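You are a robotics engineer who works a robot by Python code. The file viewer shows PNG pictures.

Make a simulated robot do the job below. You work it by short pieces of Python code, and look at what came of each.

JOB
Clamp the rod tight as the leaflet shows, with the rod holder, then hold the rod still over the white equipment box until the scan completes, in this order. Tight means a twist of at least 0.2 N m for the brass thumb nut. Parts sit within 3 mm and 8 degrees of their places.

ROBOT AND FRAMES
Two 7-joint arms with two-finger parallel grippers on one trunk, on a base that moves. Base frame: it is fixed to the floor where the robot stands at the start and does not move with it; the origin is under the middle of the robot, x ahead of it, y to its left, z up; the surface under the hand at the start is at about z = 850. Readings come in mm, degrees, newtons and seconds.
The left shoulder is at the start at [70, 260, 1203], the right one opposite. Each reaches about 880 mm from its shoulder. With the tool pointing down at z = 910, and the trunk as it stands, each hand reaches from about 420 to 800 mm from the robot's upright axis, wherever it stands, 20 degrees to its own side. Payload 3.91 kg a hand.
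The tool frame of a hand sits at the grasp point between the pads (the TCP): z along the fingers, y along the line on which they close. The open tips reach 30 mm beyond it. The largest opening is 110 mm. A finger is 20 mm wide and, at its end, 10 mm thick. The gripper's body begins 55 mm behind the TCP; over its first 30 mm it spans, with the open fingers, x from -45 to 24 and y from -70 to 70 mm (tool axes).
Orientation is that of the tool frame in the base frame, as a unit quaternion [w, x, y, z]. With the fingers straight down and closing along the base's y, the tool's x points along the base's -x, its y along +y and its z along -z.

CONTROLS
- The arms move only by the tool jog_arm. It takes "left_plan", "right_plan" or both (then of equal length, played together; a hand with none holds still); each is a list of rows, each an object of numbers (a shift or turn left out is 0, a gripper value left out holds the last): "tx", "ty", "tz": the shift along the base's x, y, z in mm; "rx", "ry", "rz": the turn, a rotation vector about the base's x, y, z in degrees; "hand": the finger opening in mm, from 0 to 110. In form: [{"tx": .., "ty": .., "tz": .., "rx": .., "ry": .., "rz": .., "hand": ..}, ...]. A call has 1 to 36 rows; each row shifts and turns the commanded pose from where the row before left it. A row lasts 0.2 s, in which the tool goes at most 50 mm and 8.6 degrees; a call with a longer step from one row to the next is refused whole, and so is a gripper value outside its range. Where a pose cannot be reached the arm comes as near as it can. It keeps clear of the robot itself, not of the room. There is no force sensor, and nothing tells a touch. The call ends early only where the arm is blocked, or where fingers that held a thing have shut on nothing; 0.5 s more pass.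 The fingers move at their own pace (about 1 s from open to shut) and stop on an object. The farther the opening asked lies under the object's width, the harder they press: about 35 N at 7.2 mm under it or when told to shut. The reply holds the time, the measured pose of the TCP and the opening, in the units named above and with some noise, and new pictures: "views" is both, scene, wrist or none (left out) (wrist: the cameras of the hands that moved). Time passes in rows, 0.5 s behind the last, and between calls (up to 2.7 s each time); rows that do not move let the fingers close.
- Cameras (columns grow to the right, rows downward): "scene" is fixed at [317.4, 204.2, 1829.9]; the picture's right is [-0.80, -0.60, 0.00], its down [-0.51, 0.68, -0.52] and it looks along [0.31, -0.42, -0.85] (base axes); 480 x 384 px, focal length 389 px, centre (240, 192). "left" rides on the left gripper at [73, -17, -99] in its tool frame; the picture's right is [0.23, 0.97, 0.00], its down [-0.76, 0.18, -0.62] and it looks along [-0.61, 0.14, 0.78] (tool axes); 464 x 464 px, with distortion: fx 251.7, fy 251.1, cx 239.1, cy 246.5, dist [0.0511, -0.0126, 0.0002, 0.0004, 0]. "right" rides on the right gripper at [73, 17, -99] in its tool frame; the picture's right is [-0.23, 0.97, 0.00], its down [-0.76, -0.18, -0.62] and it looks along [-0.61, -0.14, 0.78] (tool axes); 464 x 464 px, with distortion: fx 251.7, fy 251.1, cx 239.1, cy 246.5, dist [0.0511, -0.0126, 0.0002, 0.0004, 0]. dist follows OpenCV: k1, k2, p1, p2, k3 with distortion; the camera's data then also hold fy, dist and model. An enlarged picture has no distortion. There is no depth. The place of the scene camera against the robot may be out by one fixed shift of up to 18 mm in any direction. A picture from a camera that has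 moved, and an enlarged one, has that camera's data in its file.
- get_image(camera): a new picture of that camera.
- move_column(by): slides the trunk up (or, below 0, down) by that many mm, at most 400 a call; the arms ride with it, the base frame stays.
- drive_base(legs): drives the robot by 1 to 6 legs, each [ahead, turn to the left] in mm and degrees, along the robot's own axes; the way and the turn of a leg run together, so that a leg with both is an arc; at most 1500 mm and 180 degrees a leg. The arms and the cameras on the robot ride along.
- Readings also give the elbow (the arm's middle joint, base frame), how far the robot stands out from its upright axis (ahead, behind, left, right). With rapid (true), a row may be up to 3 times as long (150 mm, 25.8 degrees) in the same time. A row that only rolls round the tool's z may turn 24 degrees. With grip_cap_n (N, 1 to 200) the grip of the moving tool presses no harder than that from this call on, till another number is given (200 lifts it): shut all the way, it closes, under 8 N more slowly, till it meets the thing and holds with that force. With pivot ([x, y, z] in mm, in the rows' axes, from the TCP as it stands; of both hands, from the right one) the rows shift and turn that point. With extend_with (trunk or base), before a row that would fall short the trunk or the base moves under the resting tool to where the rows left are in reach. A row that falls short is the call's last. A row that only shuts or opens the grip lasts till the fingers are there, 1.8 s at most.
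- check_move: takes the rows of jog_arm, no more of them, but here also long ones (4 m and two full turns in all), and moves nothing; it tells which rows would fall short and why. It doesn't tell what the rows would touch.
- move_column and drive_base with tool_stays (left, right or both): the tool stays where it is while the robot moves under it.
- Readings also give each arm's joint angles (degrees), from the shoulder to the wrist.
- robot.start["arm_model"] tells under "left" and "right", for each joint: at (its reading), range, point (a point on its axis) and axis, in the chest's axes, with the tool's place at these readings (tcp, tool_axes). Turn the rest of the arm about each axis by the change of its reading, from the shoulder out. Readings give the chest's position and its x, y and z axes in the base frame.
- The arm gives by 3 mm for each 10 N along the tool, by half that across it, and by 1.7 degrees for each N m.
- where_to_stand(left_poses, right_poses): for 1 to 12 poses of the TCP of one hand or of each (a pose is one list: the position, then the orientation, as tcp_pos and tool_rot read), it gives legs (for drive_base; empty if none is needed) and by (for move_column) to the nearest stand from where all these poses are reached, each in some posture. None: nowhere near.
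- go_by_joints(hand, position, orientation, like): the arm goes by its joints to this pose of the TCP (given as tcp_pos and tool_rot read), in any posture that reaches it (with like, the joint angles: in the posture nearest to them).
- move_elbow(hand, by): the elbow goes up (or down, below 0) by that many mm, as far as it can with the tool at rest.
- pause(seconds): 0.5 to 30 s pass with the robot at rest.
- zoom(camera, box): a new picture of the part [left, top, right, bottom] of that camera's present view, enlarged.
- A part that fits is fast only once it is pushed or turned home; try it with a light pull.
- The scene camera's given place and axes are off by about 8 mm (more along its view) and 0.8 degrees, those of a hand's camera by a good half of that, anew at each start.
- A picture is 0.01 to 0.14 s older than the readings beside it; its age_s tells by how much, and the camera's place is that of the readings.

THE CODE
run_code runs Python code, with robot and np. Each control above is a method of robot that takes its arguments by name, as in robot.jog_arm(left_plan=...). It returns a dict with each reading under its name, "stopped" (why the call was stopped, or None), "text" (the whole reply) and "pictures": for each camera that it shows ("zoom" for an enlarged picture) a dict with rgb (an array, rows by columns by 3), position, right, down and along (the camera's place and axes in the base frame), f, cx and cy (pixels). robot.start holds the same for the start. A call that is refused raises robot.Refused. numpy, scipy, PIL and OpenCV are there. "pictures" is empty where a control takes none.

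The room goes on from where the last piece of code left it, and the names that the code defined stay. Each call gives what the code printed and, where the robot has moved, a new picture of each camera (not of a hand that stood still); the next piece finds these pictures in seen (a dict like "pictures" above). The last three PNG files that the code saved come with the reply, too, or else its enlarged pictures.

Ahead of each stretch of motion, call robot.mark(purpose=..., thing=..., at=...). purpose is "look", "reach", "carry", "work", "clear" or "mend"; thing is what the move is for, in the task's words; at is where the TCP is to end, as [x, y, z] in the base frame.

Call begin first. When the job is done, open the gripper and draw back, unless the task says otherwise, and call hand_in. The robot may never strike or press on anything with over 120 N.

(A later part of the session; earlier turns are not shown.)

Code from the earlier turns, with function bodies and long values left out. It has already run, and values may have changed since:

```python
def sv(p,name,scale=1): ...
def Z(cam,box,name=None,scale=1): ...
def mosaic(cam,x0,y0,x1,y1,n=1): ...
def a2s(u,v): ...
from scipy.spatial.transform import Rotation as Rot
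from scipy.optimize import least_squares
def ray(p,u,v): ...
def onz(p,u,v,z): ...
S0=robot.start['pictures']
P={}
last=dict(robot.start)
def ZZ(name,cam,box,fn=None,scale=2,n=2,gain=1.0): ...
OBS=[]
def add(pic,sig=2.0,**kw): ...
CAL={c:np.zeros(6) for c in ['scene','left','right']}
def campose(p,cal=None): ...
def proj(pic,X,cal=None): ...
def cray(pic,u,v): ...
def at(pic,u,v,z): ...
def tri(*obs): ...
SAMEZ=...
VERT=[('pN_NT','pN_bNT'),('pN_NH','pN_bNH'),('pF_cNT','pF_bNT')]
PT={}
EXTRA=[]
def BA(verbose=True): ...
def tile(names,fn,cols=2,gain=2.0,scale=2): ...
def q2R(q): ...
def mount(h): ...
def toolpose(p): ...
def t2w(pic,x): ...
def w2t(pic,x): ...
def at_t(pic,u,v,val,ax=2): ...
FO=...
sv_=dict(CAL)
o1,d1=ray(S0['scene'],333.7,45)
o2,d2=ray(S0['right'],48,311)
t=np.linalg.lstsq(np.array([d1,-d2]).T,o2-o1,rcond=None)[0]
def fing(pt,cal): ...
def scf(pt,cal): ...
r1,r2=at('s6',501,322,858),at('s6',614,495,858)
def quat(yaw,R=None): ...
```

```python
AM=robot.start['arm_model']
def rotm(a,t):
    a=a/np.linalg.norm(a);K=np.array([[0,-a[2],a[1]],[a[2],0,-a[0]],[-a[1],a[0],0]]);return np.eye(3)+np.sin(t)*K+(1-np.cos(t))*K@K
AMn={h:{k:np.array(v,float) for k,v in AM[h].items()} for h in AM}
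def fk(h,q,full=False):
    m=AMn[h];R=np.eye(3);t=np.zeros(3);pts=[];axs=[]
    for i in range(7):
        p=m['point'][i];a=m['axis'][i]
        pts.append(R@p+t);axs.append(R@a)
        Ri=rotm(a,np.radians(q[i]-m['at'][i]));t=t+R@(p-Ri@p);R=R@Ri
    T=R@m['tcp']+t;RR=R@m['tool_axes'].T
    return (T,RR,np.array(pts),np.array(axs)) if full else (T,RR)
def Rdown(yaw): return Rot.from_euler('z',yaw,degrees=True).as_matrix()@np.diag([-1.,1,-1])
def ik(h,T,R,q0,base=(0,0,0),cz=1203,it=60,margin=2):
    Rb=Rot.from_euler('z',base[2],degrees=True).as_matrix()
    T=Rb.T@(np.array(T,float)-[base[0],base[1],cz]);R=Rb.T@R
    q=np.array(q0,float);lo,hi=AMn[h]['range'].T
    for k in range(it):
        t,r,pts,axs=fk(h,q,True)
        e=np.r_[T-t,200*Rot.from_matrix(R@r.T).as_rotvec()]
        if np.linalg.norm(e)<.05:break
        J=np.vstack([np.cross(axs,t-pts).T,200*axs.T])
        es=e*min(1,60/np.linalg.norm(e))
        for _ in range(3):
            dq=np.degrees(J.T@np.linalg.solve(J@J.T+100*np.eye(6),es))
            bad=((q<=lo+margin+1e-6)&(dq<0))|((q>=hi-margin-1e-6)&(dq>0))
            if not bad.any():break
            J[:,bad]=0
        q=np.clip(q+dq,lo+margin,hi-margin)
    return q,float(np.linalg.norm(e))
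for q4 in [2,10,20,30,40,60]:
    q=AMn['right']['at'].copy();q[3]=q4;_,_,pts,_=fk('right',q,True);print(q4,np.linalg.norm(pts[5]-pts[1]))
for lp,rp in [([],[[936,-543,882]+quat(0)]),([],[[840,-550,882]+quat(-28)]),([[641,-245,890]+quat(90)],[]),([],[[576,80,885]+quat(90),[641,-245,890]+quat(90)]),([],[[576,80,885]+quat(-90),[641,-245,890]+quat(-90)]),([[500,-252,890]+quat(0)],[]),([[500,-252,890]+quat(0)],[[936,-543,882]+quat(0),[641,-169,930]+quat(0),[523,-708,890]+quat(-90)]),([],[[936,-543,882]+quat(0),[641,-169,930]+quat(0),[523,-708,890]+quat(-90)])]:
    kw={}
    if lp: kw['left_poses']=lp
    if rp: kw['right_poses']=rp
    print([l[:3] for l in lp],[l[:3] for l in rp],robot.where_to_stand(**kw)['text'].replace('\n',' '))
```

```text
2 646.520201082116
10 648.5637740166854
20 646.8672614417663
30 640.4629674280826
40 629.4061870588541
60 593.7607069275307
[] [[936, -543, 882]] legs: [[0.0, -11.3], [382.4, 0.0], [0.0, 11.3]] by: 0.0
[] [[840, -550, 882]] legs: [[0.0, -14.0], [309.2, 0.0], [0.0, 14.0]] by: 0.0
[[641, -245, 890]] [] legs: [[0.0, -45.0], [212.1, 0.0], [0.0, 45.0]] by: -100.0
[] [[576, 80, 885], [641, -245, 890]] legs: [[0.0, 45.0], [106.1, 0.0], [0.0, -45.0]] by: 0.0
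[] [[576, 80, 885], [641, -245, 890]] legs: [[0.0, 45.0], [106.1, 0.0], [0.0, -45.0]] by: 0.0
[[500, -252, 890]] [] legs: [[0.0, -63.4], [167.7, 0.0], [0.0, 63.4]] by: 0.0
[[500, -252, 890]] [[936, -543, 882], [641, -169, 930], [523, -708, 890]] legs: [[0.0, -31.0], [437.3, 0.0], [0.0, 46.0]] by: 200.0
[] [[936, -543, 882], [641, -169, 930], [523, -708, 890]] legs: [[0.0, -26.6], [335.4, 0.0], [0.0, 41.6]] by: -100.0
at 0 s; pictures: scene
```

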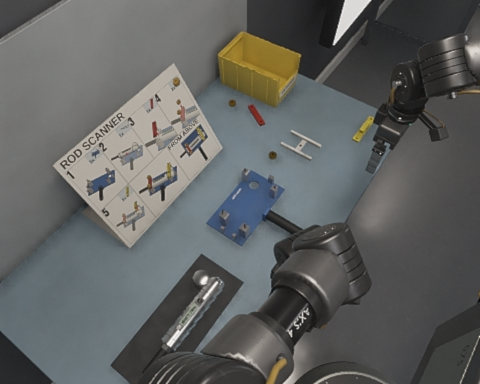

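```python
Rp=[('red',[840,-551,882],-28),('redP',[641,-169,930],2),('nut2',[936,-543,882],0),('nut2u',[936,-543,960],0),('sF',[678,-168,940],0),('nut1',[699,-440,882],0),('sN',[605,-170,940],0),('yel',[523,-708,890],-90),('yelP',[664,-319,935],2)]
Lp=[('rodP',[641,-245,890],92),('rodU',[641,-245,980],92)]
def chain(h,poses,base,cz,q0=None,show=False):
    q=AMn[h]['at'].copy() if q0 is None else np.array(q0,float);out=[]
    for n,T,y in poses:
        q,e=ik(h,T,Rdown(y),q,base,cz)
        lo,hi=AMn[h]['range'].T;m=np.minimum(q-lo,hi-q)
        out.append((n,round(e,1),round(m.min()),int(m.argmin()+1)))
        if show: print(n,q.round(0),round(e,1),fk(h,q,True)[2][3].round(0))
    return out
res=[]
for bx in [240,270,300]:
  for by in [-120,-160,-200,-240]:
    for hd in [0,10,20]:
      for cz in [1153,1203,1253]:
        o=chain('right',Rp,(bx,by,hd),cz)+chain('left',Lp,(bx,by,hd),cz)
        res.append((max(a[1] for a in o),-min(a[2] for a in o),bx,by,hd,cz,[a for a in o if a[2]<10]))
res.sort(key=lambda r:(r[0]>1,r[1]))
for r in res[:14]: print(r)
chain('left',[('g',[576,80,885],90)],(0,0,0),1203,show=True)
for z in (900,950,1000,1050,1100): print(at('s8',700,427,z))
```

```text
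(133.5, -2, 240, -120, 0, 1153, [('red', 10.8, 2, 1), ('redP', 127.8, 2, 1), ('nut2', 70.0, 2, 1), ('nut2u', 53.1, 2, 1), ('sF', 127.5, 2, 1), ('nut1', 0.0, 2, 1), ('sN', 133.5, 2, 1), ('yel', 105.3, 2, 1), ('yelP', 36.0, 2, 1), ('rodP', 0.0, 3, 2), ('rodU', 0.0, 5, 2)])
(138.6, -2, 240, -120, 0, 1203, [('red', 32.2, 2, 1), ('redP', 137.8, 2, 1), ('nut2', 90.7, 2, 1), ('nut2u', 61.8, 2, 1), ('sF', 137.8, 2, 1), ('nut1', 4.2, 2, 1), ('sN', 138.6, 2, 1), ('yel', 112.0, 2, 1), ('yelP', 42.2, 2, 1), ('rodP', 0.0, 2, 2), ('rodU', 0.0, 4, 2)])
(155.2, -2, 240, -120, 0, 1253, [('red', 63.1, 2, 1), ('redP', 155.2, 2, 1), ('nut2', 118.2, 2, 1), ('nut2u', 78.2, 2, 1), ('sF', 154.6, 2, 1), ('nut1', 35.3, 2, 1), ('sN', 151.9, 2, 1), ('yel', 129.6, 2, 1), ('yelP', 58.9, 2, 1), ('rodP', 0.0, 2, 2), ('rodU', 0.0, 4, 2)])
(127.6, -2, 240, -120, 10, 1153, [('red', 0.0, 9, 1), ('redP', 107.5, 2, 1), ('nut2', 14.3, 2, 1), ('nut2u', 0.7, 2, 1), ('sF', 100.2, 2, 1), ('nut1', 0.0, 5, 1), ('sN', 127.6, 2, 2), ('yel', 106.1, 2, 1), ('yelP', 46.0, 2, 2), ('rodP', 34.2, 2, 2), ('rodU', 31.7, 2, 2)])
(118.7, -2, 240, -120, 10, 1203, [('red', 0.0, 2, 1), ('redP', 108.1, 2, 1), ('nut2', 37.0, 2, 1), ('nut2u', 6.3, 2, 1), ('sF', 103.8, 2, 1), ('nut1', 0.0, 4, 1), ('sN', 118.7, 2, 1), ('yel', 92.3, 2, 1), ('yelP', 41.5, 2, 2), ('rodP', 34.6, 2, 2), ('rodU', 33.4, 2, 2)])
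(121.4, -2, 240, -120, 10, 1253, [('red', 23.7, 2, 1), ('redP', 117.0, 2, 1), ('nut2', 68.1, 2, 1), ('nut2u', 23.0, 2, 1), ('sF', 112.9, 2, 1), ('nut1', 0.0, 2, 1), ('sN', 121.4, 2, 1), ('yel', 95.7, 2, 1), ('yelP', 35.5, 2, 2), ('rodP', 34.2, 2, 2), ('rodU', 34.4, 2, 2)])
(123.9, -2, 240, -120, 20, 1153, [('redP', 112.5, 2, 1), ('nut2', 0.0, 2, 1), ('sF', 100.8, 2, 1), ('nut1', 0.0, 3, 5), ('sN', 123.9, 2, 2), ('yel', 81.1, 2, 1), ('yelP', 41.2, 2, 2), ('rodP', 77.5, 2, 2), ('rodU', 76.8, 2, 2)])
(112.2, -2, 240, -120, 20, 1203, [('redP', 100.6, 2, 2), ('nut2', 0.4, 2, 1), ('nut2u', 0.0, 7, 2), ('sF', 98.9, 2, 1), ('sN', 112.2, 2, 2), ('yel', 83.6, 2, 1), ('yelP', 35.2, 2, 2), ('rodP', 76.3, 2, 2), ('rodU', 77.6, 2, 2)])
(102.7, -2, 240, -120, 20, 1253, [('red', 0.0, 3, 1), ('redP', 94.4, 2, 1), ('nut2', 53.7, 2, 1), ('nut2u', 0.0, 2, 2), ('sF', 92.5, 2, 1), ('sN', 102.7, 2, 1), ('yel', 87.7, 2, 1), ('yelP', 30.0, 2, 2), ('rodP', 74.2, 2, 2), ('rodU', 77.3, 2, 2)])
(157.7, -2, 240, -160, 0, 1153, [('red', 17.9, 2, 1), ('redP', 154.0, 2, 1), ('nut2', 76.0, 2, 1), ('nut2u', 58.5, 2, 1), ('sF', 154.1, 2, 1), ('nut1', 0.5, 2, 1), ('sN', 157.7, 2, 1), ('yel', 97.6, 2, 1), ('yelP', 57.9, 2, 1), ('rodP', 0.0, 9, 2)])
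(165.2, -2, 240, -160, 0, 1203, [('red', 40.2, 2, 1), ('redP', 165.2, 2, 1), ('nut2', 96.6, 2, 1), ('nut2u', 67.7, 2, 1), ('sF', 165.2, 2, 1), ('nut1', 22.8, 2, 1), ('sN', 164.9, 2, 1), ('yel', 101.1, 2, 1), ('yelP', 66.0, 2, 1), ('rodP', 0.0, 7, 2)])
(183.0, -2, 240, -160, 0, 1253, [('red', 70.7, 2, 1), ('redP', 183.0, 2, 1), ('nut2', 123.8, 2, 1), ('nut2u', 84.2, 2, 1), ('sF', 182.3, 2, 1), ('nut1', 52.6, 2, 1), ('sN', 179.5, 2, 1), ('yel', 118.6, 2, 1), ('yelP', 82.9, 2, 1), ('rodP', 0.0, 6, 2), ('rodU', 0.0, 9, 2)])
(140.7, -2, 240, -160, 10, 1153, [('red', 0.0, 3, 7), ('redP', 126.6, 2, 1), ('nut2', 17.2, 2, 1), ('nut2u', 3.1, 2, 1), ('sF', 121.0, 2, 1), ('nut1', 2.4, 2, 1), ('sN', 140.7, 2, 1), ('yel', 94.5, 2, 1), ('yelP', 61.5, 2, 2), ('rodP', 10.2, 2, 2), ('rodU', 6.7, 2, 2)])
(138.5, -2, 240, -160, 10, 1203, [('red', 2.4, 2, 1), ('redP', 130.2, 2, 1), ('nut2', 39.0, 2, 1), ('nut2u', 9.4, 2, 1), ('sF', 126.3, 2, 1), ('nut1', 0.0, 2, 1), ('sN', 138.5, 2, 1), ('yel', 110.9, 2, 1), ('yelP', 56.3, 2, 2), ('rodP', 11.2, 2, 2), ('rodU', 8.8, 2, 2)])
g [  99.    4. -120.   77.  -63.   15. -106.] 0.0 [447. 259.  41.]
[ 102.66 -227.63  900.  ]
[ 114.9  -204.19  950.  ]
[ 127.13 -180.75 1000.  ]
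[ 139.36 -157.31 1050.  ]
[ 151.6  -133.87 1100.  ]
at 0 s; pictures: none, as the robot has not moved
```

```python
qR0=[110,20,-110,90,-60,25,150]
res=[]
for bx in [240,270,300,330]:
  for by in [-120,-160,-200,-240,-280]:
    for hd in [-20,-10,0,10]:
      for cz in [1153,1203]:
        o=chain('right',Rp,(bx,by,hd),cz,qR0)+chain('left',Lp,(bx,by,hd),cz)
        o2=[a for a in o if a[3]!=7]
        res.append((max(a[1] for a in o2),-min(a[2] for a in o2),bx,by,hd,cz,[a for a in o if a[2]<10]))
res.sort(key=lambda r:(r[0]>1,r[1]))
for r in res[:14]: print(r)
chain('right',Rp,(290,-220,0),1203,qR0,show=True);chain('left',Lp,(290,-220,0),1203,show=True)
print(fk('right',[129.88,-2.07,-101.61,109.97,-62.71,32.8,-154.01]))
```

```text
(285.8, -2, 240, -120, -20, 1153, [('red', 1.7, 2, 3), ('redP', 17.9, 2, 5), ('nut2', 285.8, 2, 3), ('nut2u', 180.1, 2, 3), ('sF', 2.8, 2, 5), ('nut1', 0.0, 7, 5), ('sN', 42.4, 2, 5), ('yel', 73.2, 2, 5), ('yelP', 0.0, 2, 5)])
(250.8, -2, 240, -120, -20, 1203, [('red', 3.4, 2, 3), ('redP', 14.0, 2, 5), ('nut2', 233.9, 2, 3), ('nut2u', 250.8, 2, 3), ('sF', 157.4, 2, 2), ('nut1', 91.2, 2, 4), ('sN', 206.6, 2, 2), ('yel', 124.8, 2, 4), ('yelP', 131.2, 2, 2)])
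(265.9, -2, 240, -120, -10, 1153, [('redP', 43.2, 2, 5), ('nut2', 152.5, 2, 3), ('nut2u', 69.7, 2, 3), ('sF', 210.8, 2, 2), ('nut1', 196.9, 2, 2), ('sN', 265.9, 2, 2), ('yel', 182.1, 2, 3), ('yelP', 213.2, 2, 3)])
(174.4, -2, 240, -120, -10, 1203, [('redP', 38.9, 2, 5), ('nut2', 174.4, 2, 3), ('nut2u', 70.2, 2, 3), ('sF', 25.0, 2, 5), ('nut1', 0.0, 7, 5), ('sN', 63.5, 2, 5), ('yel', 67.5, 2, 5), ('yelP', 6.1, 2, 5)])
(92.2, -2, 240, -120, 0, 1153, [('redP', 67.6, 2, 5), ('nut2', 5.4, 2, 3), ('nut2u', 15.9, 2, 3), ('sF', 52.9, 2, 5), ('nut1', 0.0, 3, 5), ('sN', 92.2, 2, 5), ('yel', 70.1, 2, 5), ('yelP', 29.7, 2, 5), ('rodP', 0.0, 3, 2), ('rodU', 0.0, 5, 2)])
(86.9, -2, 240, -120, 0, 1203, [('redP', 62.4, 2, 5), ('nut2', 6.7, 2, 3), ('nut2u', 7.2, 2, 3), ('sF', 49.1, 2, 5), ('nut1', 0.0, 5, 5), ('sN', 86.9, 2, 5), ('yel', 61.8, 2, 5), ('yelP', 25.4, 2, 5), ('rodP', 0.0, 2, 2), ('rodU', 0.0, 4, 2)])
(114.7, -2, 240, -120, 10, 1153, [('redP', 89.9, 2, 5), ('nut2', 0.0, 7, 5), ('nut2u', 0.0, 2, 5), ('sF', 75.5, 2, 5), ('nut1', 0.0, 2, 5), ('sN', 114.7, 2, 5), ('yel', 57.5, 2, 5), ('yelP', 45.4, 2, 5), ('rodP', 34.2, 2, 2), ('rodU', 31.7, 2, 2)])
(107.5, -2, 240, -120, 10, 1203, [('redP', 83.4, 2, 5), ('nut2', 0.0, 8, 5), ('nut2u', 0.0, 2, 5), ('sF', 70.8, 2, 5), ('nut1', 0.0, 3, 5), ('sN', 107.5, 2, 5), ('yel', 49.4, 2, 5), ('yelP', 40.2, 2, 5), ('rodP', 34.6, 2, 2), ('rodU', 33.4, 2, 2)])
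(178.6, -2, 240, -160, -20, 1153, [('red', 0.0, 8, 3), ('redP', 18.1, 2, 5), ('nut2', 177.5, 2, 3), ('nut2u', 178.6, 2, 3), ('sF', 2.9, 2, 2), ('nut1', 0.0, 6, 5), ('sN', 42.7, 2, 5), ('yel', 94.2, 2, 5), ('yelP', 0.0, 2, 5)])
(156.7, -2, 240, -160, -20, 1203, [('red', 0.0, 5, 3), ('redP', 14.2, 2, 5), ('nut2', 108.7, 2, 2), ('nut2u', 156.7, 2, 3), ('sF', 2.2, 2, 2), ('nut1', 0.0, 8, 5), ('sN', 39.3, 2, 5), ('yel', 85.7, 2, 5), ('yelP', 0.0, 2, 5)])
(173.5, -2, 240, -160, -10, 1153, [('redP', 43.6, 2, 5), ('nut2', 173.5, 2, 3), ('nut2u', 106.2, 2, 3), ('sF', 28.4, 2, 5), ('nut1', 0.0, 4, 5), ('sN', 68.2, 2, 5), ('yel', 96.6, 2, 5), ('yelP', 18.3, 2, 5)])
(97.2, -2, 240, -160, -10, 1203, [('redP', 39.4, 2, 5), ('nut2', 77.8, 2, 3), ('nut2u', 97.2, 2, 3), ('sF', 25.2, 2, 5), ('nut1', 0.0, 6, 5), ('sN', 64.4, 2, 5), ('yel', 87.3, 2, 5), ('yelP', 14.6, 2, 5)])
(93.4, -2, 240, -160, 0, 1153, [('redP', 68.7, 2, 5), ('nut2', 0.0, 3, 3), ('nut2u', 3.1, 2, 3), ('sF', 53.7, 2, 5), ('nut1', 0.0, 3, 5), ('sN', 93.4, 2, 5), ('yel', 90.8, 2, 5), ('yelP', 39.8, 2, 5), ('rodP', 0.0, 9, 2)])
(88.7, -2, 240, -160, 0, 1203, [('redP', 63.9, 2, 5), ('nut2', 0.0, 2, 3), ('nut2u', 0.0, 2, 3), ('sF', 50.2, 2, 5), ('nut1', 0.0, 4, 5), ('sN', 88.7, 2, 5), ('yel', 81.1, 2, 5), ('yelP', 35.3, 2, 5), ('rodP', 0.0, 7, 2)])
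red [  97.   39. -114.   91.  -70.    5.  170.] 0.0 [ 381. -476.   23.]
redP [ 91.  -8. -96.  90. -82.  13. 170.] 87.1 [ 440. -176.    2.]
nut2 [  92.   25. -111.   56.  -74.   13.  123.] 0.0 [ 426. -392.    1.]
nut2u [ 100.   25. -110.   59.  -81.   16.  123.] 0.0 [ 421. -396.   49.]
sF [ 94.  -9. -98.  85. -82.  16. 170.] 73.5 [ 438. -170.   22.]
nut1 [ 84.  38. -95. 122. -82.  -6. 170.] 22.0 [ 385. -469.  -34.]
sN [ 91.  -9. -96.  92. -82.  17. 170.] 111.8 [ 439. -170.    5.]
yel [ 121.  124. -120.  128.  -82.   -6.  170.] 100.8 [ -84. -588. -113.]
yelP [ 89.  22. -92. 117. -82.   7. 170.] 71.2 [ 432. -372.   -9.]
rodP [ 100.  -10. -112.  114.  -64.    0.  -56.] 0.0 [434. 169.  55.]
rodU [ 111.   -7. -103.  118.  -67.   11.  -53.] 0.0 [420. 187. 127.]
(array([385.77,  24.65, -90.61]), array([[-1.,  0.,  0.],
       [ 0.,  1., -0.],
       [-0., -0., -1.]]))
at 0 s; pictures: none, as the robot has not moved
```

```python
for h in AMn: AMn[h]['range'][6]=[-900,900]
qR0=[110,20,-110,90,-60,25,-170]
res=[]
for bx in [240,270,300,330]:
  for by in [-120,-160,-200,-240,-280]:
    for hd in [-10,0,10]:
      for cz in [1153,1203,1280]:
        o=chain('right',Rp,(bx,by,hd),cz,qR0)+chain('left',Lp,(bx,by,hd),cz)
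        res.append((max(a[1] for a in o),-min(a[2] for a in o),bx,by,hd,cz,[a for a in o if a[2]<10]))
res.sort(key=lambda r:(r[0]>1,r[1]))
for r in res[:14]: print(r)
b=res[0]
chain('right',Rp,b[2:5],b[5],qR0,show=True);chain('left',Lp,b[2:5],b[5],show=True)
```

```text
(0.0, -7, 240, -240, 10, 1280, [('yel', 0.0, 8, 3), ('rodP', 0.0, 7, 2), ('rodU', 0.0, 9, 2)])
(0.0, -6, 270, -240, 10, 1280, [('yel', 0.0, 9, 4), ('rodP', 0.0, 6, 2), ('rodU', 0.0, 9, 2)])
(0.0, -6, 300, -200, 0, 1280, [('sN', 0.0, 9, 2), ('yel', 0.0, 6, 3), ('rodP', 0.0, 9, 2)])
(0.0, -6, 330, -200, 0, 1280, [('sN', 0.0, 6, 2), ('yel', 0.0, 9, 3), ('rodP', 0.0, 6, 2), ('rodU', 0.0, 8, 2)])
(0.0, -5, 270, -160, 0, 1280, [('nut2', 0.0, 7, 3), ('nut2u', 0.0, 8, 3), ('yel', 0.0, 6, 3), ('rodP', 0.0, 5, 2), ('rodU', 0.0, 7, 2)])
(0.0, -5, 300, -240, 10, 1280, [('yel', 0.0, 7, 4), ('rodP', 0.0, 5, 2), ('rodU', 0.0, 8, 2)])
(0.0, -4, 240, -280, 10, 1280, [('yel', 0.0, 4, 3)])
(0.0, -4, 270, -160, 0, 1203, [('nut2', 0.0, 9, 3), ('nut2u', 0.0, 8, 3), ('yel', 0.0, 4, 5), ('rodP', 0.0, 6, 2), ('rodU', 0.0, 9, 2)])
(0.0, -4, 270, -200, 0, 1280, [('nut2', 0.0, 8, 3), ('yel', 0.0, 4, 3)])
(0.0, -4, 270, -280, 10, 1280, [('yel', 0.0, 4, 4)])
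(0.0, -4, 330, -240, 10, 1280, [('sN', 0.0, 8, 2), ('yel', 0.0, 5, 4), ('yelP', 0.0, 6, 4), ('rodP', 0.0, 4, 2), ('rodU', 0.0, 6, 2)])
(0.0, -3, 300, -160, 0, 1280, [('yel', 0.0, 9, 3), ('rodP', 0.0, 3, 2), ('rodU', 0.0, 6, 2)])
(0.0, -3, 300, -240, 0, 1280, [('redP', 0.0, 6, 2), ('sF', 0.0, 8, 2), ('sN', 0.0, 4, 2), ('yel', 0.0, 3, 3)])
(0.0, -3, 330, -120, -10, 1280, [('nut2', 0.0, 8, 3), ('yel', 0.0, 3, 3), ('rodP', 0.0, 5, 2), ('rodU', 0.0, 7, 2)])
red [  94.   43. -130.   85.  -54.    6. -189.] 0.0 [ 364. -500.    3.]
redP [  95.   -4. -115.  105.  -64.   -2. -155.] 0.0 [ 445. -207.   19.]
nut2 [  91.   28. -136.   54.  -50.   26. -225.] 0.0 [ 414. -419.  -18.]
nut2u [ 100.   30. -136.   61.  -57.   27. -225.] 0.0 [ 405. -433.   39.]
sF [  96.   -2. -114.   99.  -65.    2. -160.] 0.0 [ 446. -219.   24.]
nut1 [  93.   37. -127.  118.  -57.  -14. -184.] 0.0 [ 386. -470.   -3.]
sN [  95.   -5. -113.  112.  -66.   -3. -145.] 0.0 [ 443. -195.   23.]
yel [ 111.  104. -139.  131.  -71.  -22. -144.] 0.0 [  13. -632.  -46.]
yelP [ 103.   15. -129.  123.  -53.   -7. -161.] 0.0 [ 437. -333.   65.]
rodP [  91.  -16. -119.   91.  -61.   -0.  -80.] 0.0 [426. 129. -10.]
rodU [ 101.  -14. -110.   99.  -66.    7.  -76.] 0.0 [426. 141.  57.]
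at 0 s; pictures: none, as the robot has not moved
```

```python
from scipy.spatial.transform import Slerp
from scipy.ndimage import gaussian_filter1d
def pose(h):
    p=dict(robot.get_image(camera=h)['pictures'][h]);p['cam']=h
    return toolpose(p)
def ypr(R): # yaw, and tilt about base x,y from straight down
    z=R[:,2]; y=np.degrees(np.arctan2(-R[0,1],R[1,1]))
    return np.array([y,np.degrees(np.arctan2(z[1],-z[2])),np.degrees(np.arctan2(-z[0],-z[2]))])
CMD={h:pose(h) for h in ['left','right']}
def rows_for(h,wps,v=45,w=8.2,hand=None,hand_at=0,round_=25,ease=True,start=None):
    T0,R0=CMD[h] if start is None else start
    Ts=[np.array(T0,float)];Rs=[R0]
    for T,R in wps:
        Ts.append(np.array(T,float));Rs.append(Rs[-1] if R is None else (Rdown(R) if np.isscalar(R) else R))
    RR=Rot.from_matrix(Rs);Ts=np.array(Ts)
    d=[max(np.linalg.norm(Ts[i+1]-Ts[i])/v,np.degrees((RR[i+1]*RR[i].inv()).magnitude())/w,1e-6) for i in range(len(wps))]
    s=np.r_[0,np.cumsum(d)];L=s[-1]
    ss=np.linspace(0,L,801);Pp=np.array([np.interp(ss,s,Ts[:,k]) for k in range(3)]).T
    if len(wps)>1 and round_>0:
        sg=min(round_/v/L*800,150);ext=np.vstack([2*Pp[0]-Pp[:0:-1],Pp,2*Pp[-1]-Pp[-2::-1]])
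        Pp=gaussian_filter1d(ext,sg,axis=0)[800:1601]
    n=int(np.ceil(L+(1.0 if ease and L>1 else 0)));n=max(n,1)
    wt=np.ones(n)
    if ease and n>2: wt[0]=wt[-1]=.5
    u=np.clip(np.r_[0,np.cumsum(wt)]/wt.sum()*L,0,L)
    Pu=np.array([np.interp(u,ss,Pp[:,k]) for k in range(3)]).T;Ru=Slerp(s,RR)(u)
    rows=[]
    for i in range(n):
        dt=Pu[i+1]-Pu[i];dr=np.degrees((Ru[i+1]*Ru[i].inv()).as_rotvec())
        rows.append({k:float(x) for k,x in zip(['tx','ty','tz','rx','ry','rz'],np.r_[dt,dr])})
    if hand is not None: rows[min(hand_at,n-1)]['hand']=float(hand)
    return rows
def after(pz,rows):
    T,R=pz;T=T.copy()
    for r in rows:
        T=T+[r.get('tx',0),r.get('ty',0),r.get('tz',0)];R=Rot.from_rotvec(np.radians([r.get('rx',0),r.get('ry',0),r.get('rz',0)])).as_matrix()@R
    return T,R
def status(h):
    T,R=pose(h)
    print(h,'cmd',CMD[h][0],ypr(CMD[h][1]),'| cam',T,ypr(R),'| read',np.array(last[h+'_tcp_pos']),'w',last[h+'_gripper_width'],'q',np.round(last[h+'_joint angles']).astype(int),'t',last['time'])
    return T,R
def jog(h,rows,quiet=False,**kw):
    global last
    r=robot.jog_arm(**{h+'_plan':rows},**kw);last=r
    CMD[h]=after(CMD[h],rows)
    if r['stopped']: print('STOPPED',r['stopped']);print(r['text']);CMD[h]=pose(h)
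    if not quiet: status(h)
    return r
def chk(h,rows):
    t=robot.check_move(**{h+'_plan':rows})['text']
    if 'every row is in reach' not in t: print('CHECK',t);return False
    return True
def go(h,wps,jk={},**kw):
    rows=rows_for(h,wps,**kw)
    if not chk(h,rows): raise Exception('unreachable')
    return jog(h,rows,**jk)
robot.mark(purpose='reach',thing='rod',at=[576,72,890])
r=go('left',[([576,72,985],90.5)],hand=74)
print(r['text'])
```

```text
left cmd [576.  72. 985.] [90.5 -0.   0. ] | cam [578.56  70.13 985.62] [90.69  0.08  0.04] | read [576.1  71.  985.6] w 74.0 q [ 108    4 -115   79  -70   22 -104] t 3.0
time: 3.0
left_tcp_pos: [576.1, 71.0, 985.6]
left_tool_rot: [-0.001, 0.711, -0.703, -0.001]
left_gripper_width: 74.0
left_joint angles: [108.3, 3.9, -115.3, 78.9, -70.0, 22.4, -104.4]
left_elbow: [432.6, 258.5, 1308.5]
right_tcp_pos: [402.4, -430.1, 1135.5]
right_tool_rot: [0.001, 0.0, 1.0, 0.0]
right_gripper_width: 110.0
right_joint angles: [-17.4, 133.3, 23.0, 120.2, -66.2, 34.3, 143.2]
right_elbow: [181.2, -525.9, 1447.8]
left joints allow a turn about the tool's z of: [80.0, -280.0]
trunk travel left (down, up): [-713.0, 227.0]
robot x, y, heading: [0.7, 0.3, -0.2]
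stands out: [633.0, 284.0, 332.0, 611.0]
chest position: [-0.2, 0.2, 1203.2]
chest axes: [[1.0, 0.0, -0.0005], [0.0, 1.0, 0.0001], [0.0005, -0.0001, 1.0]]
at 3 s; pictures: scene, left
```

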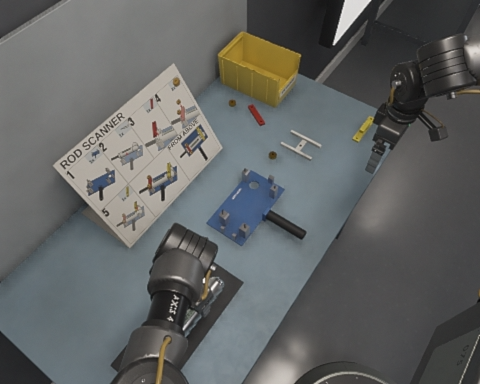

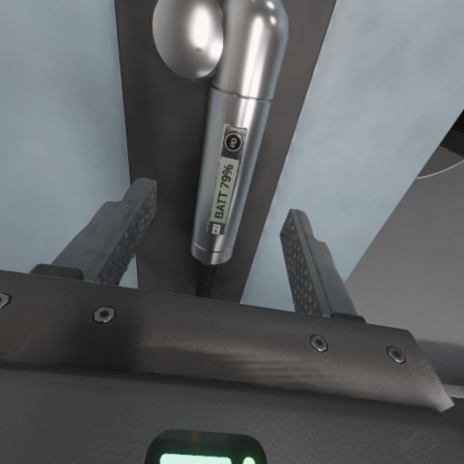

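```python
print(toolpose(dict(seen['left'],cam='left'))[0], pose('left')[0], pose('right')[0])
for i in range(3):
    last=robot.pause(seconds=0.5); status('left'); status('right')
ZZ('l3','left',[130,0,310,180],'a.png',gain=1.3)
ZZ('l4','left',[130,140,310,320],'b.png',gain=1.3)
ZZ('s9','scene',[245,190,325,254],'c.png',gain=1.5)
```

```text
[578.56  70.13 985.62] [578.56  70.13 985.62] [ 403.26 -430.43 1135.93]
left cmd [576.  72. 985.] [90.5 -0.   0. ] | cam [578.09  71.38 986.24] [90.46  0.19  0.02] | read [575.8  71.9 985.5] w 74.0 q [ 108    4 -115   79  -70   22 -104] t 3.5
right cmd [ 402.29 -429.3  1135.89] [-0.04  0.03 -0.  ] | cam [ 403.04 -430.43 1136.02] [-0.02  0.05 -0.03] | read [ 402.3 -430.1 1135.6] w 110.0 q [-17 133  23 120 -66  34 143] t 3.5
left cmd [576.  72. 985.] [90.5 -0.   0. ] | cam [578.14  71.19 986.34] [90.44  0.19  0.  ] | read [575.8  71.7 985.5] w 74.0 q [ 108    4 -115   79  -70   22 -104] t 4.0
right cmd [ 402.29 -429.3  1135.89] [-0.04  0.03 -0.  ] | cam [ 402.95 -430.43 1136.03] [-0.02  0.05 -0.03] | read [ 402.2 -430.1 1135.6] w 110.0 q [-17 133  23 120 -66  34 143] t 4.0
left cmd [576.  72. 985.] [90.5 -0.   0. ] | cam [578.03  71.   986.25] [90.43  0.19  0.02] | read [575.7  71.6 985.4] w 74.0 q [ 108    4 -115   79  -70   22 -104] t 4.5
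right cmd [ 402.29 -429.3  1135.89] [-0.04  0.03 -0.  ] | cam [ 402.96 -430.53 1136.03] [-0.02  0.05 -0.04] | read [ 402.1 -430.2 1135.6] w 110.0 q [-17 133  23 120 -66  34 143] t 4.5
at 5 s; pictures: scene, a.png, b.png, c.png
```

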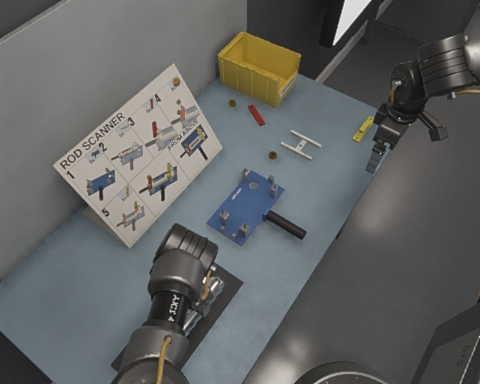

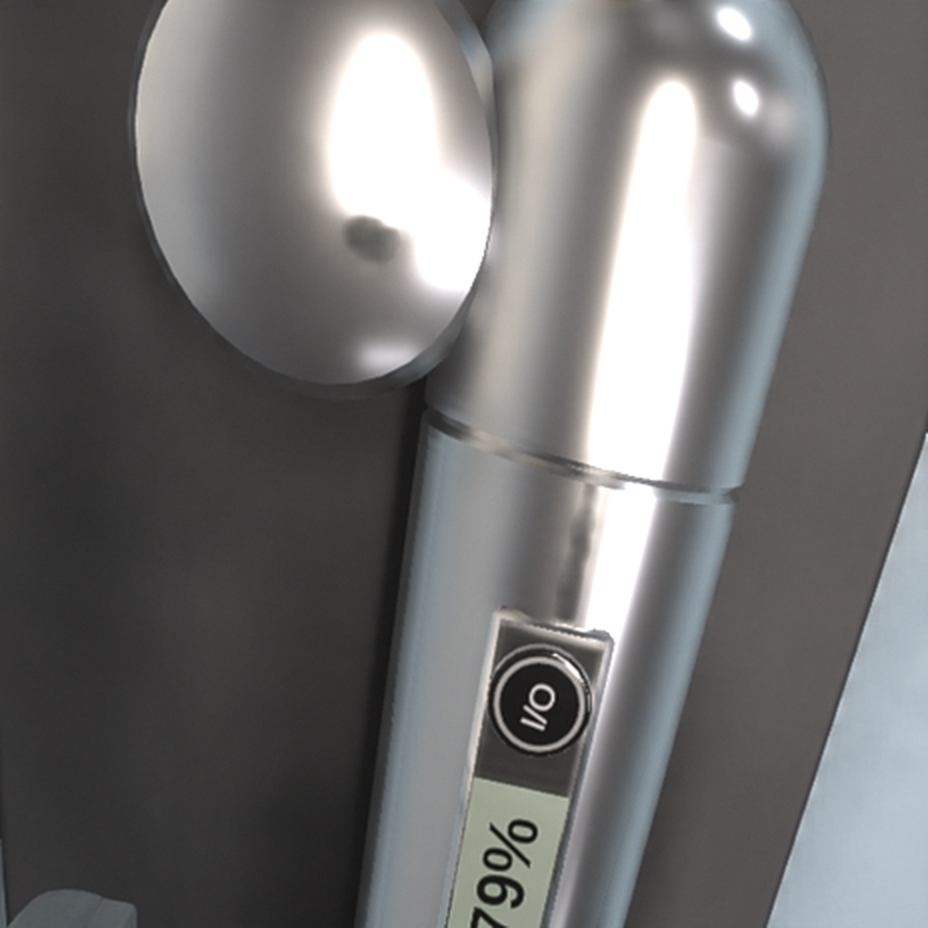

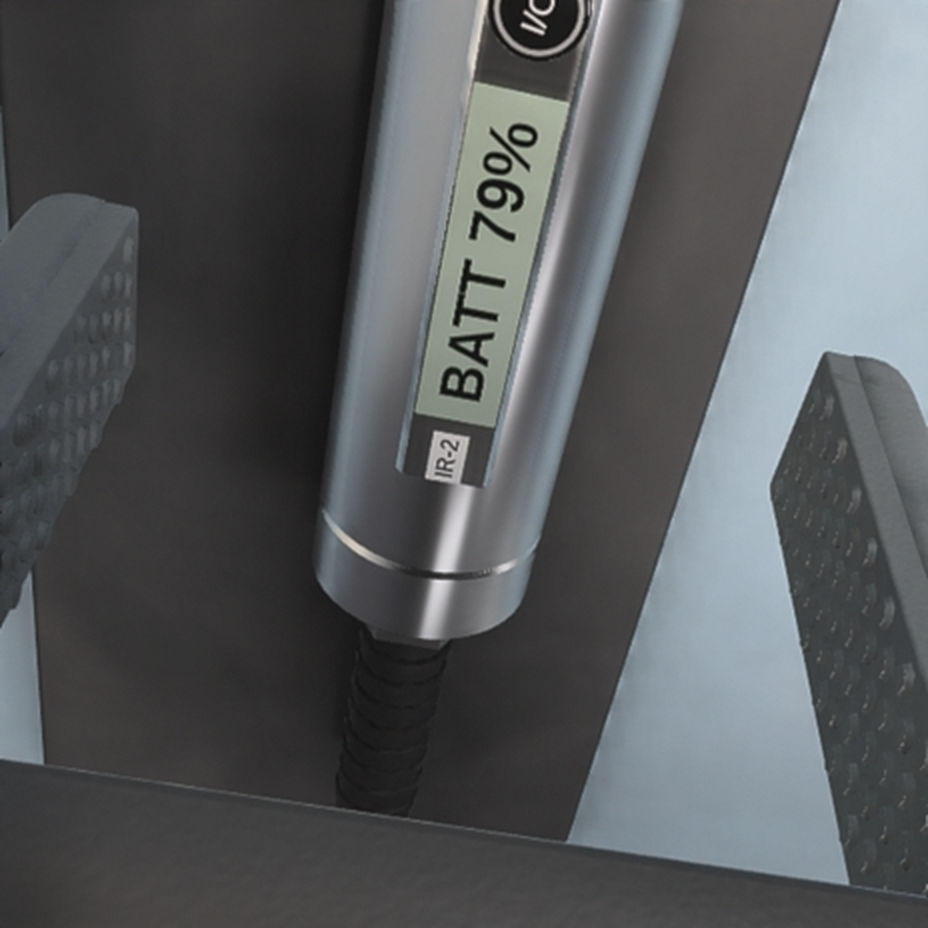

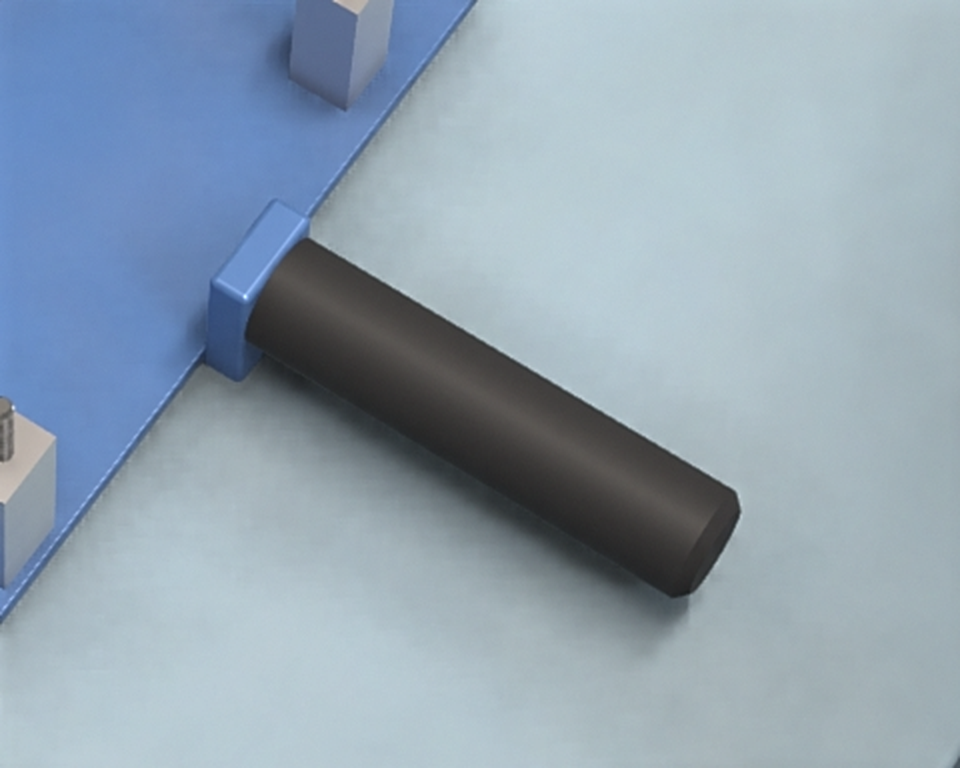

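```python
import inspect
PSIG=np.array([.8,.8,.8,.1,.1,.1])
def BA(verbose=True):
    names=sorted({o[1] for o in OBS})
    for n in names:
        if n not in PT:
            o=[o for o in OBS if o[1]==n][0]; PT[n]=at(o[0],o[2],o[3],870)
    cams=list(CAL)
    poses=sorted({pkey(P[o[0]]) for o in OBS})
    x0=np.concatenate([CAL[c] for c in cams]+[PE.get(k,np.zeros(6)) for k in poses]+[PT[n] for n in names])
    bypic={}
    for o in OBS: bypic.setdefault(o[0],[]).append(o)
    off=18+6*len(poses)
    def f(x,det=False):
        cal={c:x[6*i:6*i+6] for i,c in enumerate(cams)}
        pe={k:x[18+6*i:24+6*i] for i,k in enumerate(poses)}
        pt={n:x[off+3*i:off+3+3*i] for i,n in enumerate(names)}
        r=[];D=[]
        for pic,os_ in bypic.items():
            p=P[pic]
            e=proj(p,np.array([pt[o[1]] for o in os_]),cal[p['cam']]+pe[pkey(p)])-np.array([o[2:4] for o in os_])
            r.append((e/np.array([o[4] for o in os_])[:,None]).ravel())
            if det: D+=[(pic,o[1],ee) for o,ee in zip(os_,e)]
        for c in cams:
            r.append(cal[c]/(np.array([12,12,14,.6,.6,.6]) if c=='scene' else np.array([5,5,5,.45,.45,.45])))
        for k in poses: r.append(pe[k]/PSIG)
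        for g in SAMEZ:
            z=np.array([pt[n][2] for n in g if n in pt]); 
            if len(z): r.append((z-z.mean())/0.15)
        for a,b in VERT:
            if a in pt and b in pt: r.append((pt[a]-pt[b])[:2]/0.2)
        for fn in EXTRA: r.append(np.atleast_1d(fn(pt,cal)))
        if det: return cal,pt,D,pe
        return np.concatenate(r)
    s=least_squares(f,x0,loss='soft_l1',f_scale=2.0,max_nfev=40)
    cal,pt,D,pe=f(s.x,True)
    CAL.update(cal);PT.update(pt);PE.update(pe)
    sd=np.sqrt(np.diag(np.linalg.pinv(s.jac.T@s.jac)))
    print('cost',s.cost,'n',len(s.fun)-len(x0))
    for i,c in enumerate(cams): print(c,cal[c],'+-',sd[6*i:6*i+6])
    for k in poses: print('  pe',k[0],np.array(k[1:]),pe[k])
    for d in D:
        if np.abs(d[2]).max()>5: print('bad',d)
    if verbose:
        for i,n in enumerate(names):
            if verbose is True or n in verbose: print(n,pt[n],sd[off+3*i:off+3+3*i])
PE={}
pkey=lambda p:(p['cam'],)+tuple(int(a) for a in np.round(np.array(p['position'])))
add('l3',btn=(540,704));add('l4',ir=(447,457),dHF=(475,82),dHN=(569,102),dTN=(492,427),dTF=(414,413))
add('s7',dTF=(528,211),dTN=(580,254));add('s3',dHF=(290,638),dHN=(346,676));add('l2',dHN=(657,608),dHF=(641,651),dTN=(908,648),dTF=(888,693))
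FO+=[('l4',138,209,1,-1,74),('l4',135,365,-1,-1,74),('l4',826,351,1,1,74),('l4',769,488,-1,1,74)]
BA(['btn','ir','dHF','dHN','dTN','dTF','matNH','plNT','sN','sF','lens'])
def fitcyl(edges,x0,rad=None):
    def f(x):
        a=np.array([x[0],x0[5],x[1]]);d=np.array([-np.tan(np.radians(x[2])),1,np.tan(np.radians(x[3]))]);r=[]
        for e in edges:
            o,v=cray(*e);n=np.cross(d,v);n/=np.linalg.norm(n);r.append(abs((a-o)@n)-(rad or x[4]))
        return np.r_[r,(x[3]-x0[3])*.5,(x[4]-x0[4])*.01]
    s=least_squares(f,x0[:5]);return s.x,s.fun
E=[('l3',420,440),('l3',356,926),('l3',735,510),('l3',626,926),('l4',320,505),('l4',543,535)]
print(fitcyl(E,[576,875,0,0,22,72],22))
print(fitcyl(E+[('s7',369,339),('s7',543,478),('s3',372,464),('s3',539,600),('l2',490,434),('l2',457,630),('l2',926,512)],[576,875,0,0,22,72]))
print('tail top',at('l4',420,639,897),'groove',at('l3',580,472,897),at('l4',432,577,897), 'btn',at('l3',540,704,PT['btn'][2]))
```

```text
cost 19.541566186649156 n 117
scene [-9.36 -1.19  9.97  0.64 -0.45  0.23] +- [3.69 3.46 2.44 0.22 0.23 0.16]
left [ 9.77 -0.71  2.77  0.17 -0.22  0.15] +- [0.57 0.55 0.34 0.21 0.19 0.12]
right [-1.29 -1.24 -7.35  0.06 -0.71  0.18] +- [0.67 0.57 0.41 0.2  0.21 0.11]
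  pe left [ 314  -41 1212] [-0.24 -0.17 -0.27  0.02 -0.04  0.01]
  pe left [ 596   -2 1085] [ 0.03  0.08  0.27 -0.    0.01 -0.01]
  pe right [ 330 -412 1235] [-0.04  0.33 -0.02 -0.01 -0.03  0.02]
  pe scene [ 317  204 1830] [-0.18  0.16  0.09 -0.02 -0.05  0.02]
btn [576.69  49.13 900.52] [0.8  0.89 1.76]
dHF [583.44  61.64 898.01] [0.82 0.93 1.68]
dHN [569.82  61.04 898.99] [0.79 0.91 1.61]
dTF [582.59 117.37 898.98] [0.84 1.11 1.53]
dTN [569.37 117.34 898.5 ] [0.83 1.09 1.5 ]
ir [575.85 125.24 898.72] [0.84 1.12 1.5 ]
lens [612.72   1.32 891.48] [1.25 0.95 2.19]
matNH [528.96 -62.67 852.22] [1.05 0.88 2.28]
plNT [ 593.76 -139.48  855.53] [1.   0.8  2.05]
sF [ 677.45 -168.96  921.22] [1.18 0.95 1.75]
sN [ 605.43 -170.99  921.22] [0.94 0.78 1.73]
(array([576.24, 876.6 ,   0.93,   0.18,  22.  ]), array([-0.08, -0.03, -0.17,  0.15,  0.11,  0.02,  0.09,  0.  ]))
(array([576.02, 876.17,   0.86,   0.36,  21.86]), array([ 0.37,  0.33, -0.22,  0.14,  0.39,  0.05, -0.83, -0.02, -0.27,  0.58, -0.12,  0.06, -0.44,  0.18, -0.  ]))
tail top [573.33 169.42 897.  ] groove [577.9   21.95 897.  ] [573.74 153.49 897.  ] btn [576.8   48.92 900.52]
at 5 s; pictures: none, as the robot has not moved
```

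```python
def sync(h): CMD[h]=pose(h)
sync('left')
rows=rows_for('left',[([576.2,71,890.5],90.9)],v=30)
jog('left',rows)
jog('left',[dict(hand=0)])
ZZ('l5','left',[0,0,464,464],'a.png',gain=1.3)
```

```text
left cmd [576.2  71.  890.5] [90.9  0.  -0. ] | cam [573.88  71.02 887.27] [90.99 -0.44  0.1 ] | read [573.2  72.8 887.9] w 74.0 q [  98    4 -118   77  -64   14 -104] t 5.9
left cmd [576.2  71.  890.5] [90.9  0.  -0. ] | cam [575.65  71.72 887.8 ] [91.02 -0.32  0.32] | read [573.6  72.8 888.3] w 43.1 q [  98    3 -118   77  -64   15 -104] t 7.1
at 7 s; pictures: scene, left, a.png
```

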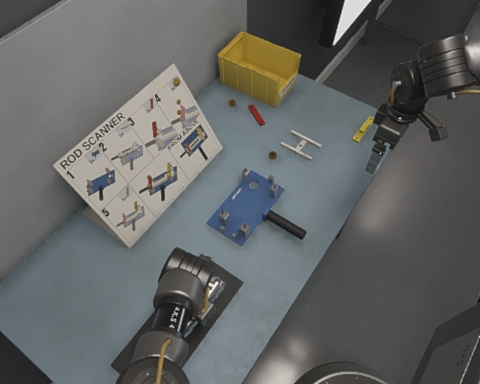

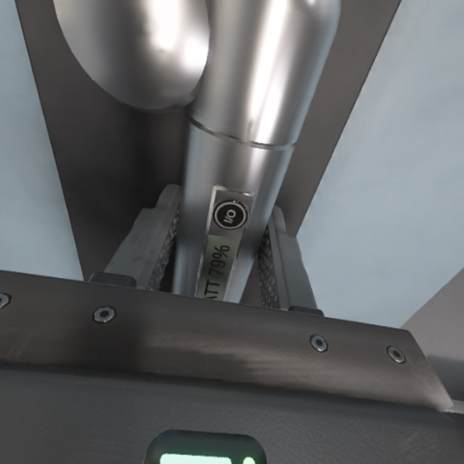

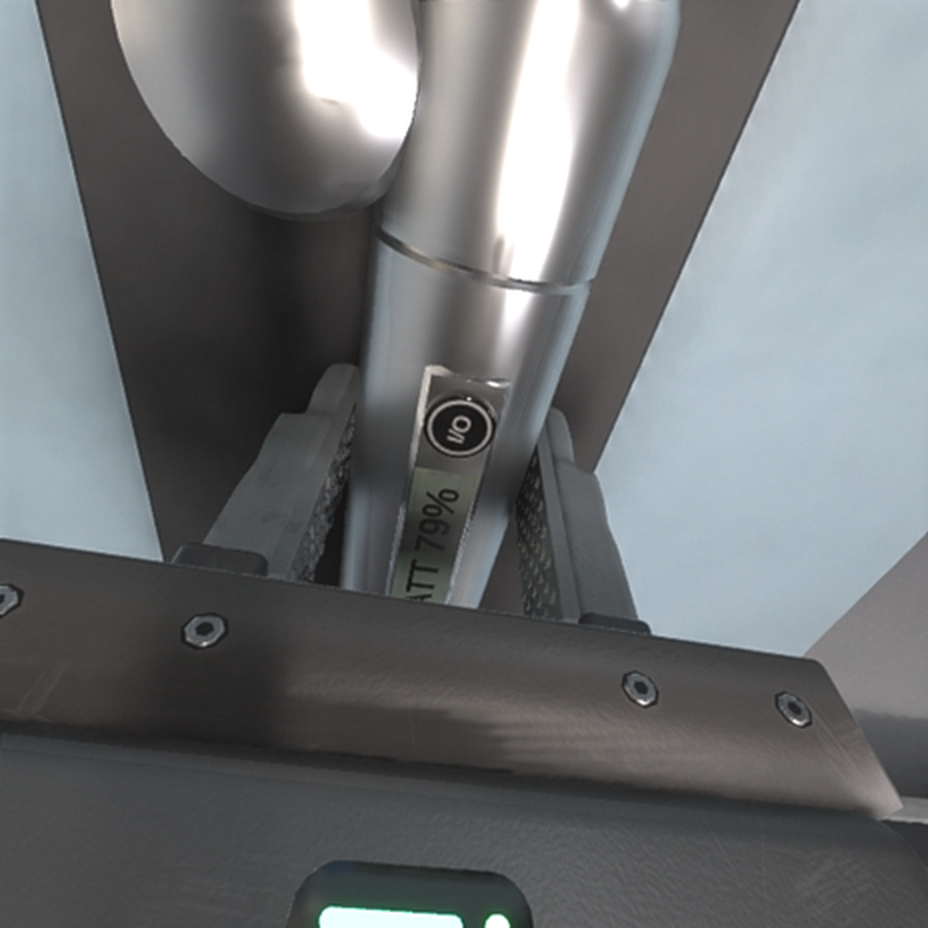

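```python
robot.mark(purpose='carry',thing='rod',at=[643,-250,890])
last=robot.move_column(by=77); sync('left');sync('right');status('left')
print(robot.get_image(camera='scene')['pictures']['scene']['position'])
go('left',[([392,-70,1010],82)])
ZZ('l6','left',[0,0,464,464],'a.png',gain=1.3)
```

```text
left cmd [575.78  71.7  964.95] [91.   -0.28  0.31] | cam [575.78  71.7  964.95] [91.   -0.28  0.31] | read [575.5  70.3 963.8] w 43.1 q [  99    3 -120   77  -63   15 -104] t 8.7
[ 317.4  204.2 1829.9]
left cmd [ 392.  -70. 1010.] [82.  0. -0.] | cam [ 391.65  -71.44 1009.51] [82.09 -0.05 -0.17] | read [ 389.4  -71.8 1009. ] w 43.1 q [ 102  -12 -105  101  -70    8  -74] t 10.5
at 11 s; pictures: scene, right, left, a.png
```

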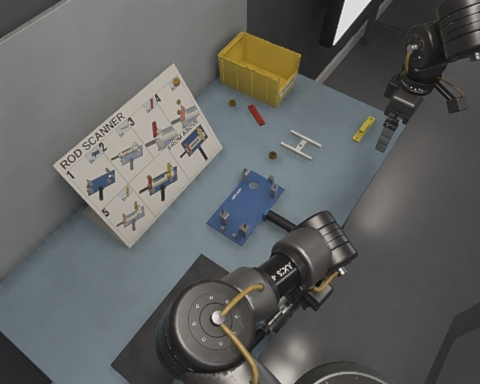

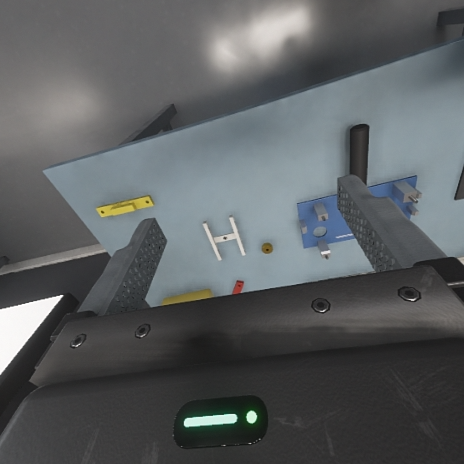

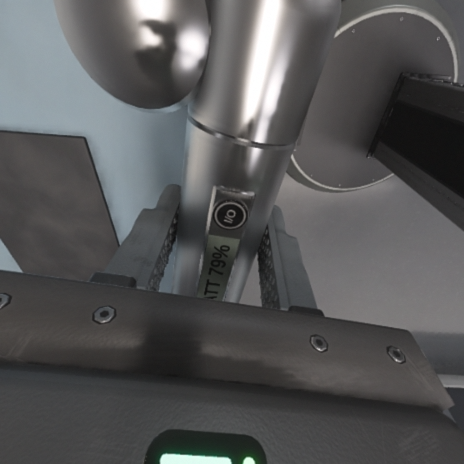

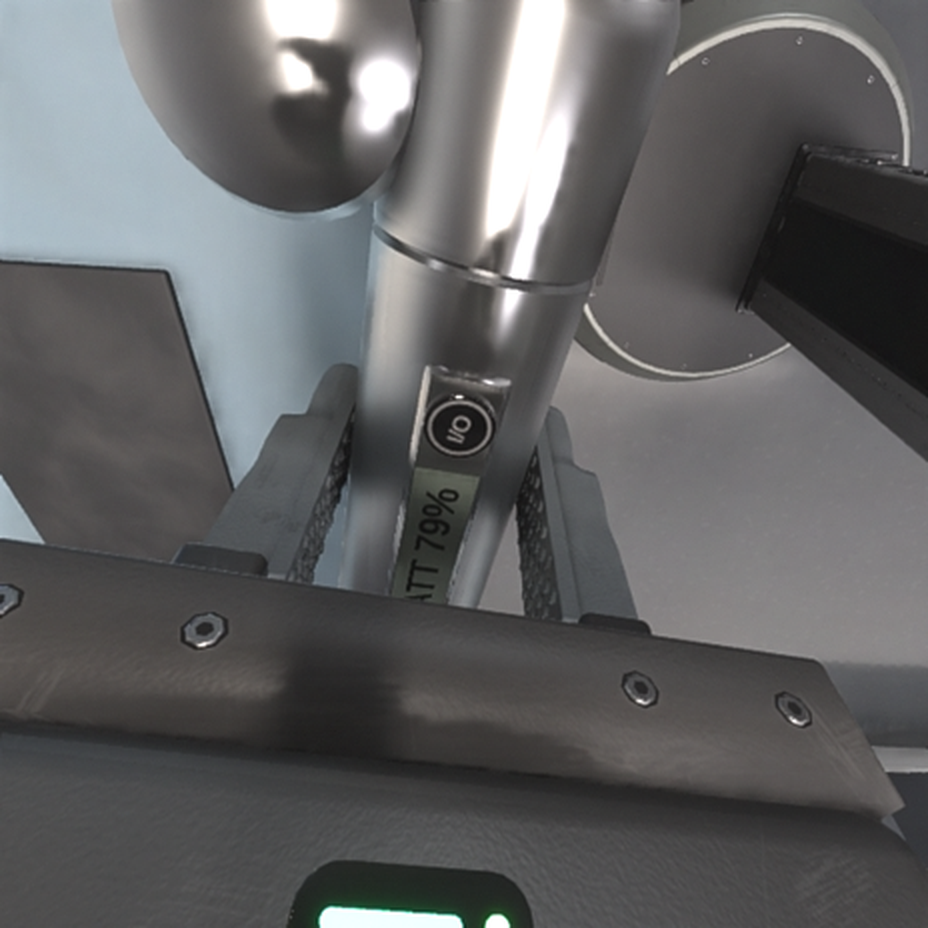

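```python
ZZ('r4','right',[255,185,345,275],'a.png',gain=1.3)
ZZ('r5','right',[360,160,437,237],'b.png',gain=1.3)
ZZ('r6','right',[90,175,250,335],'c.png',gain=1.3,scale=3)
ZZ('s10','scene',[355,70,455,150])
ZZ('s11','scene',[210,25,315,109])
```

```text
at 11 s; pictures: a.png, b.png, c.png
```

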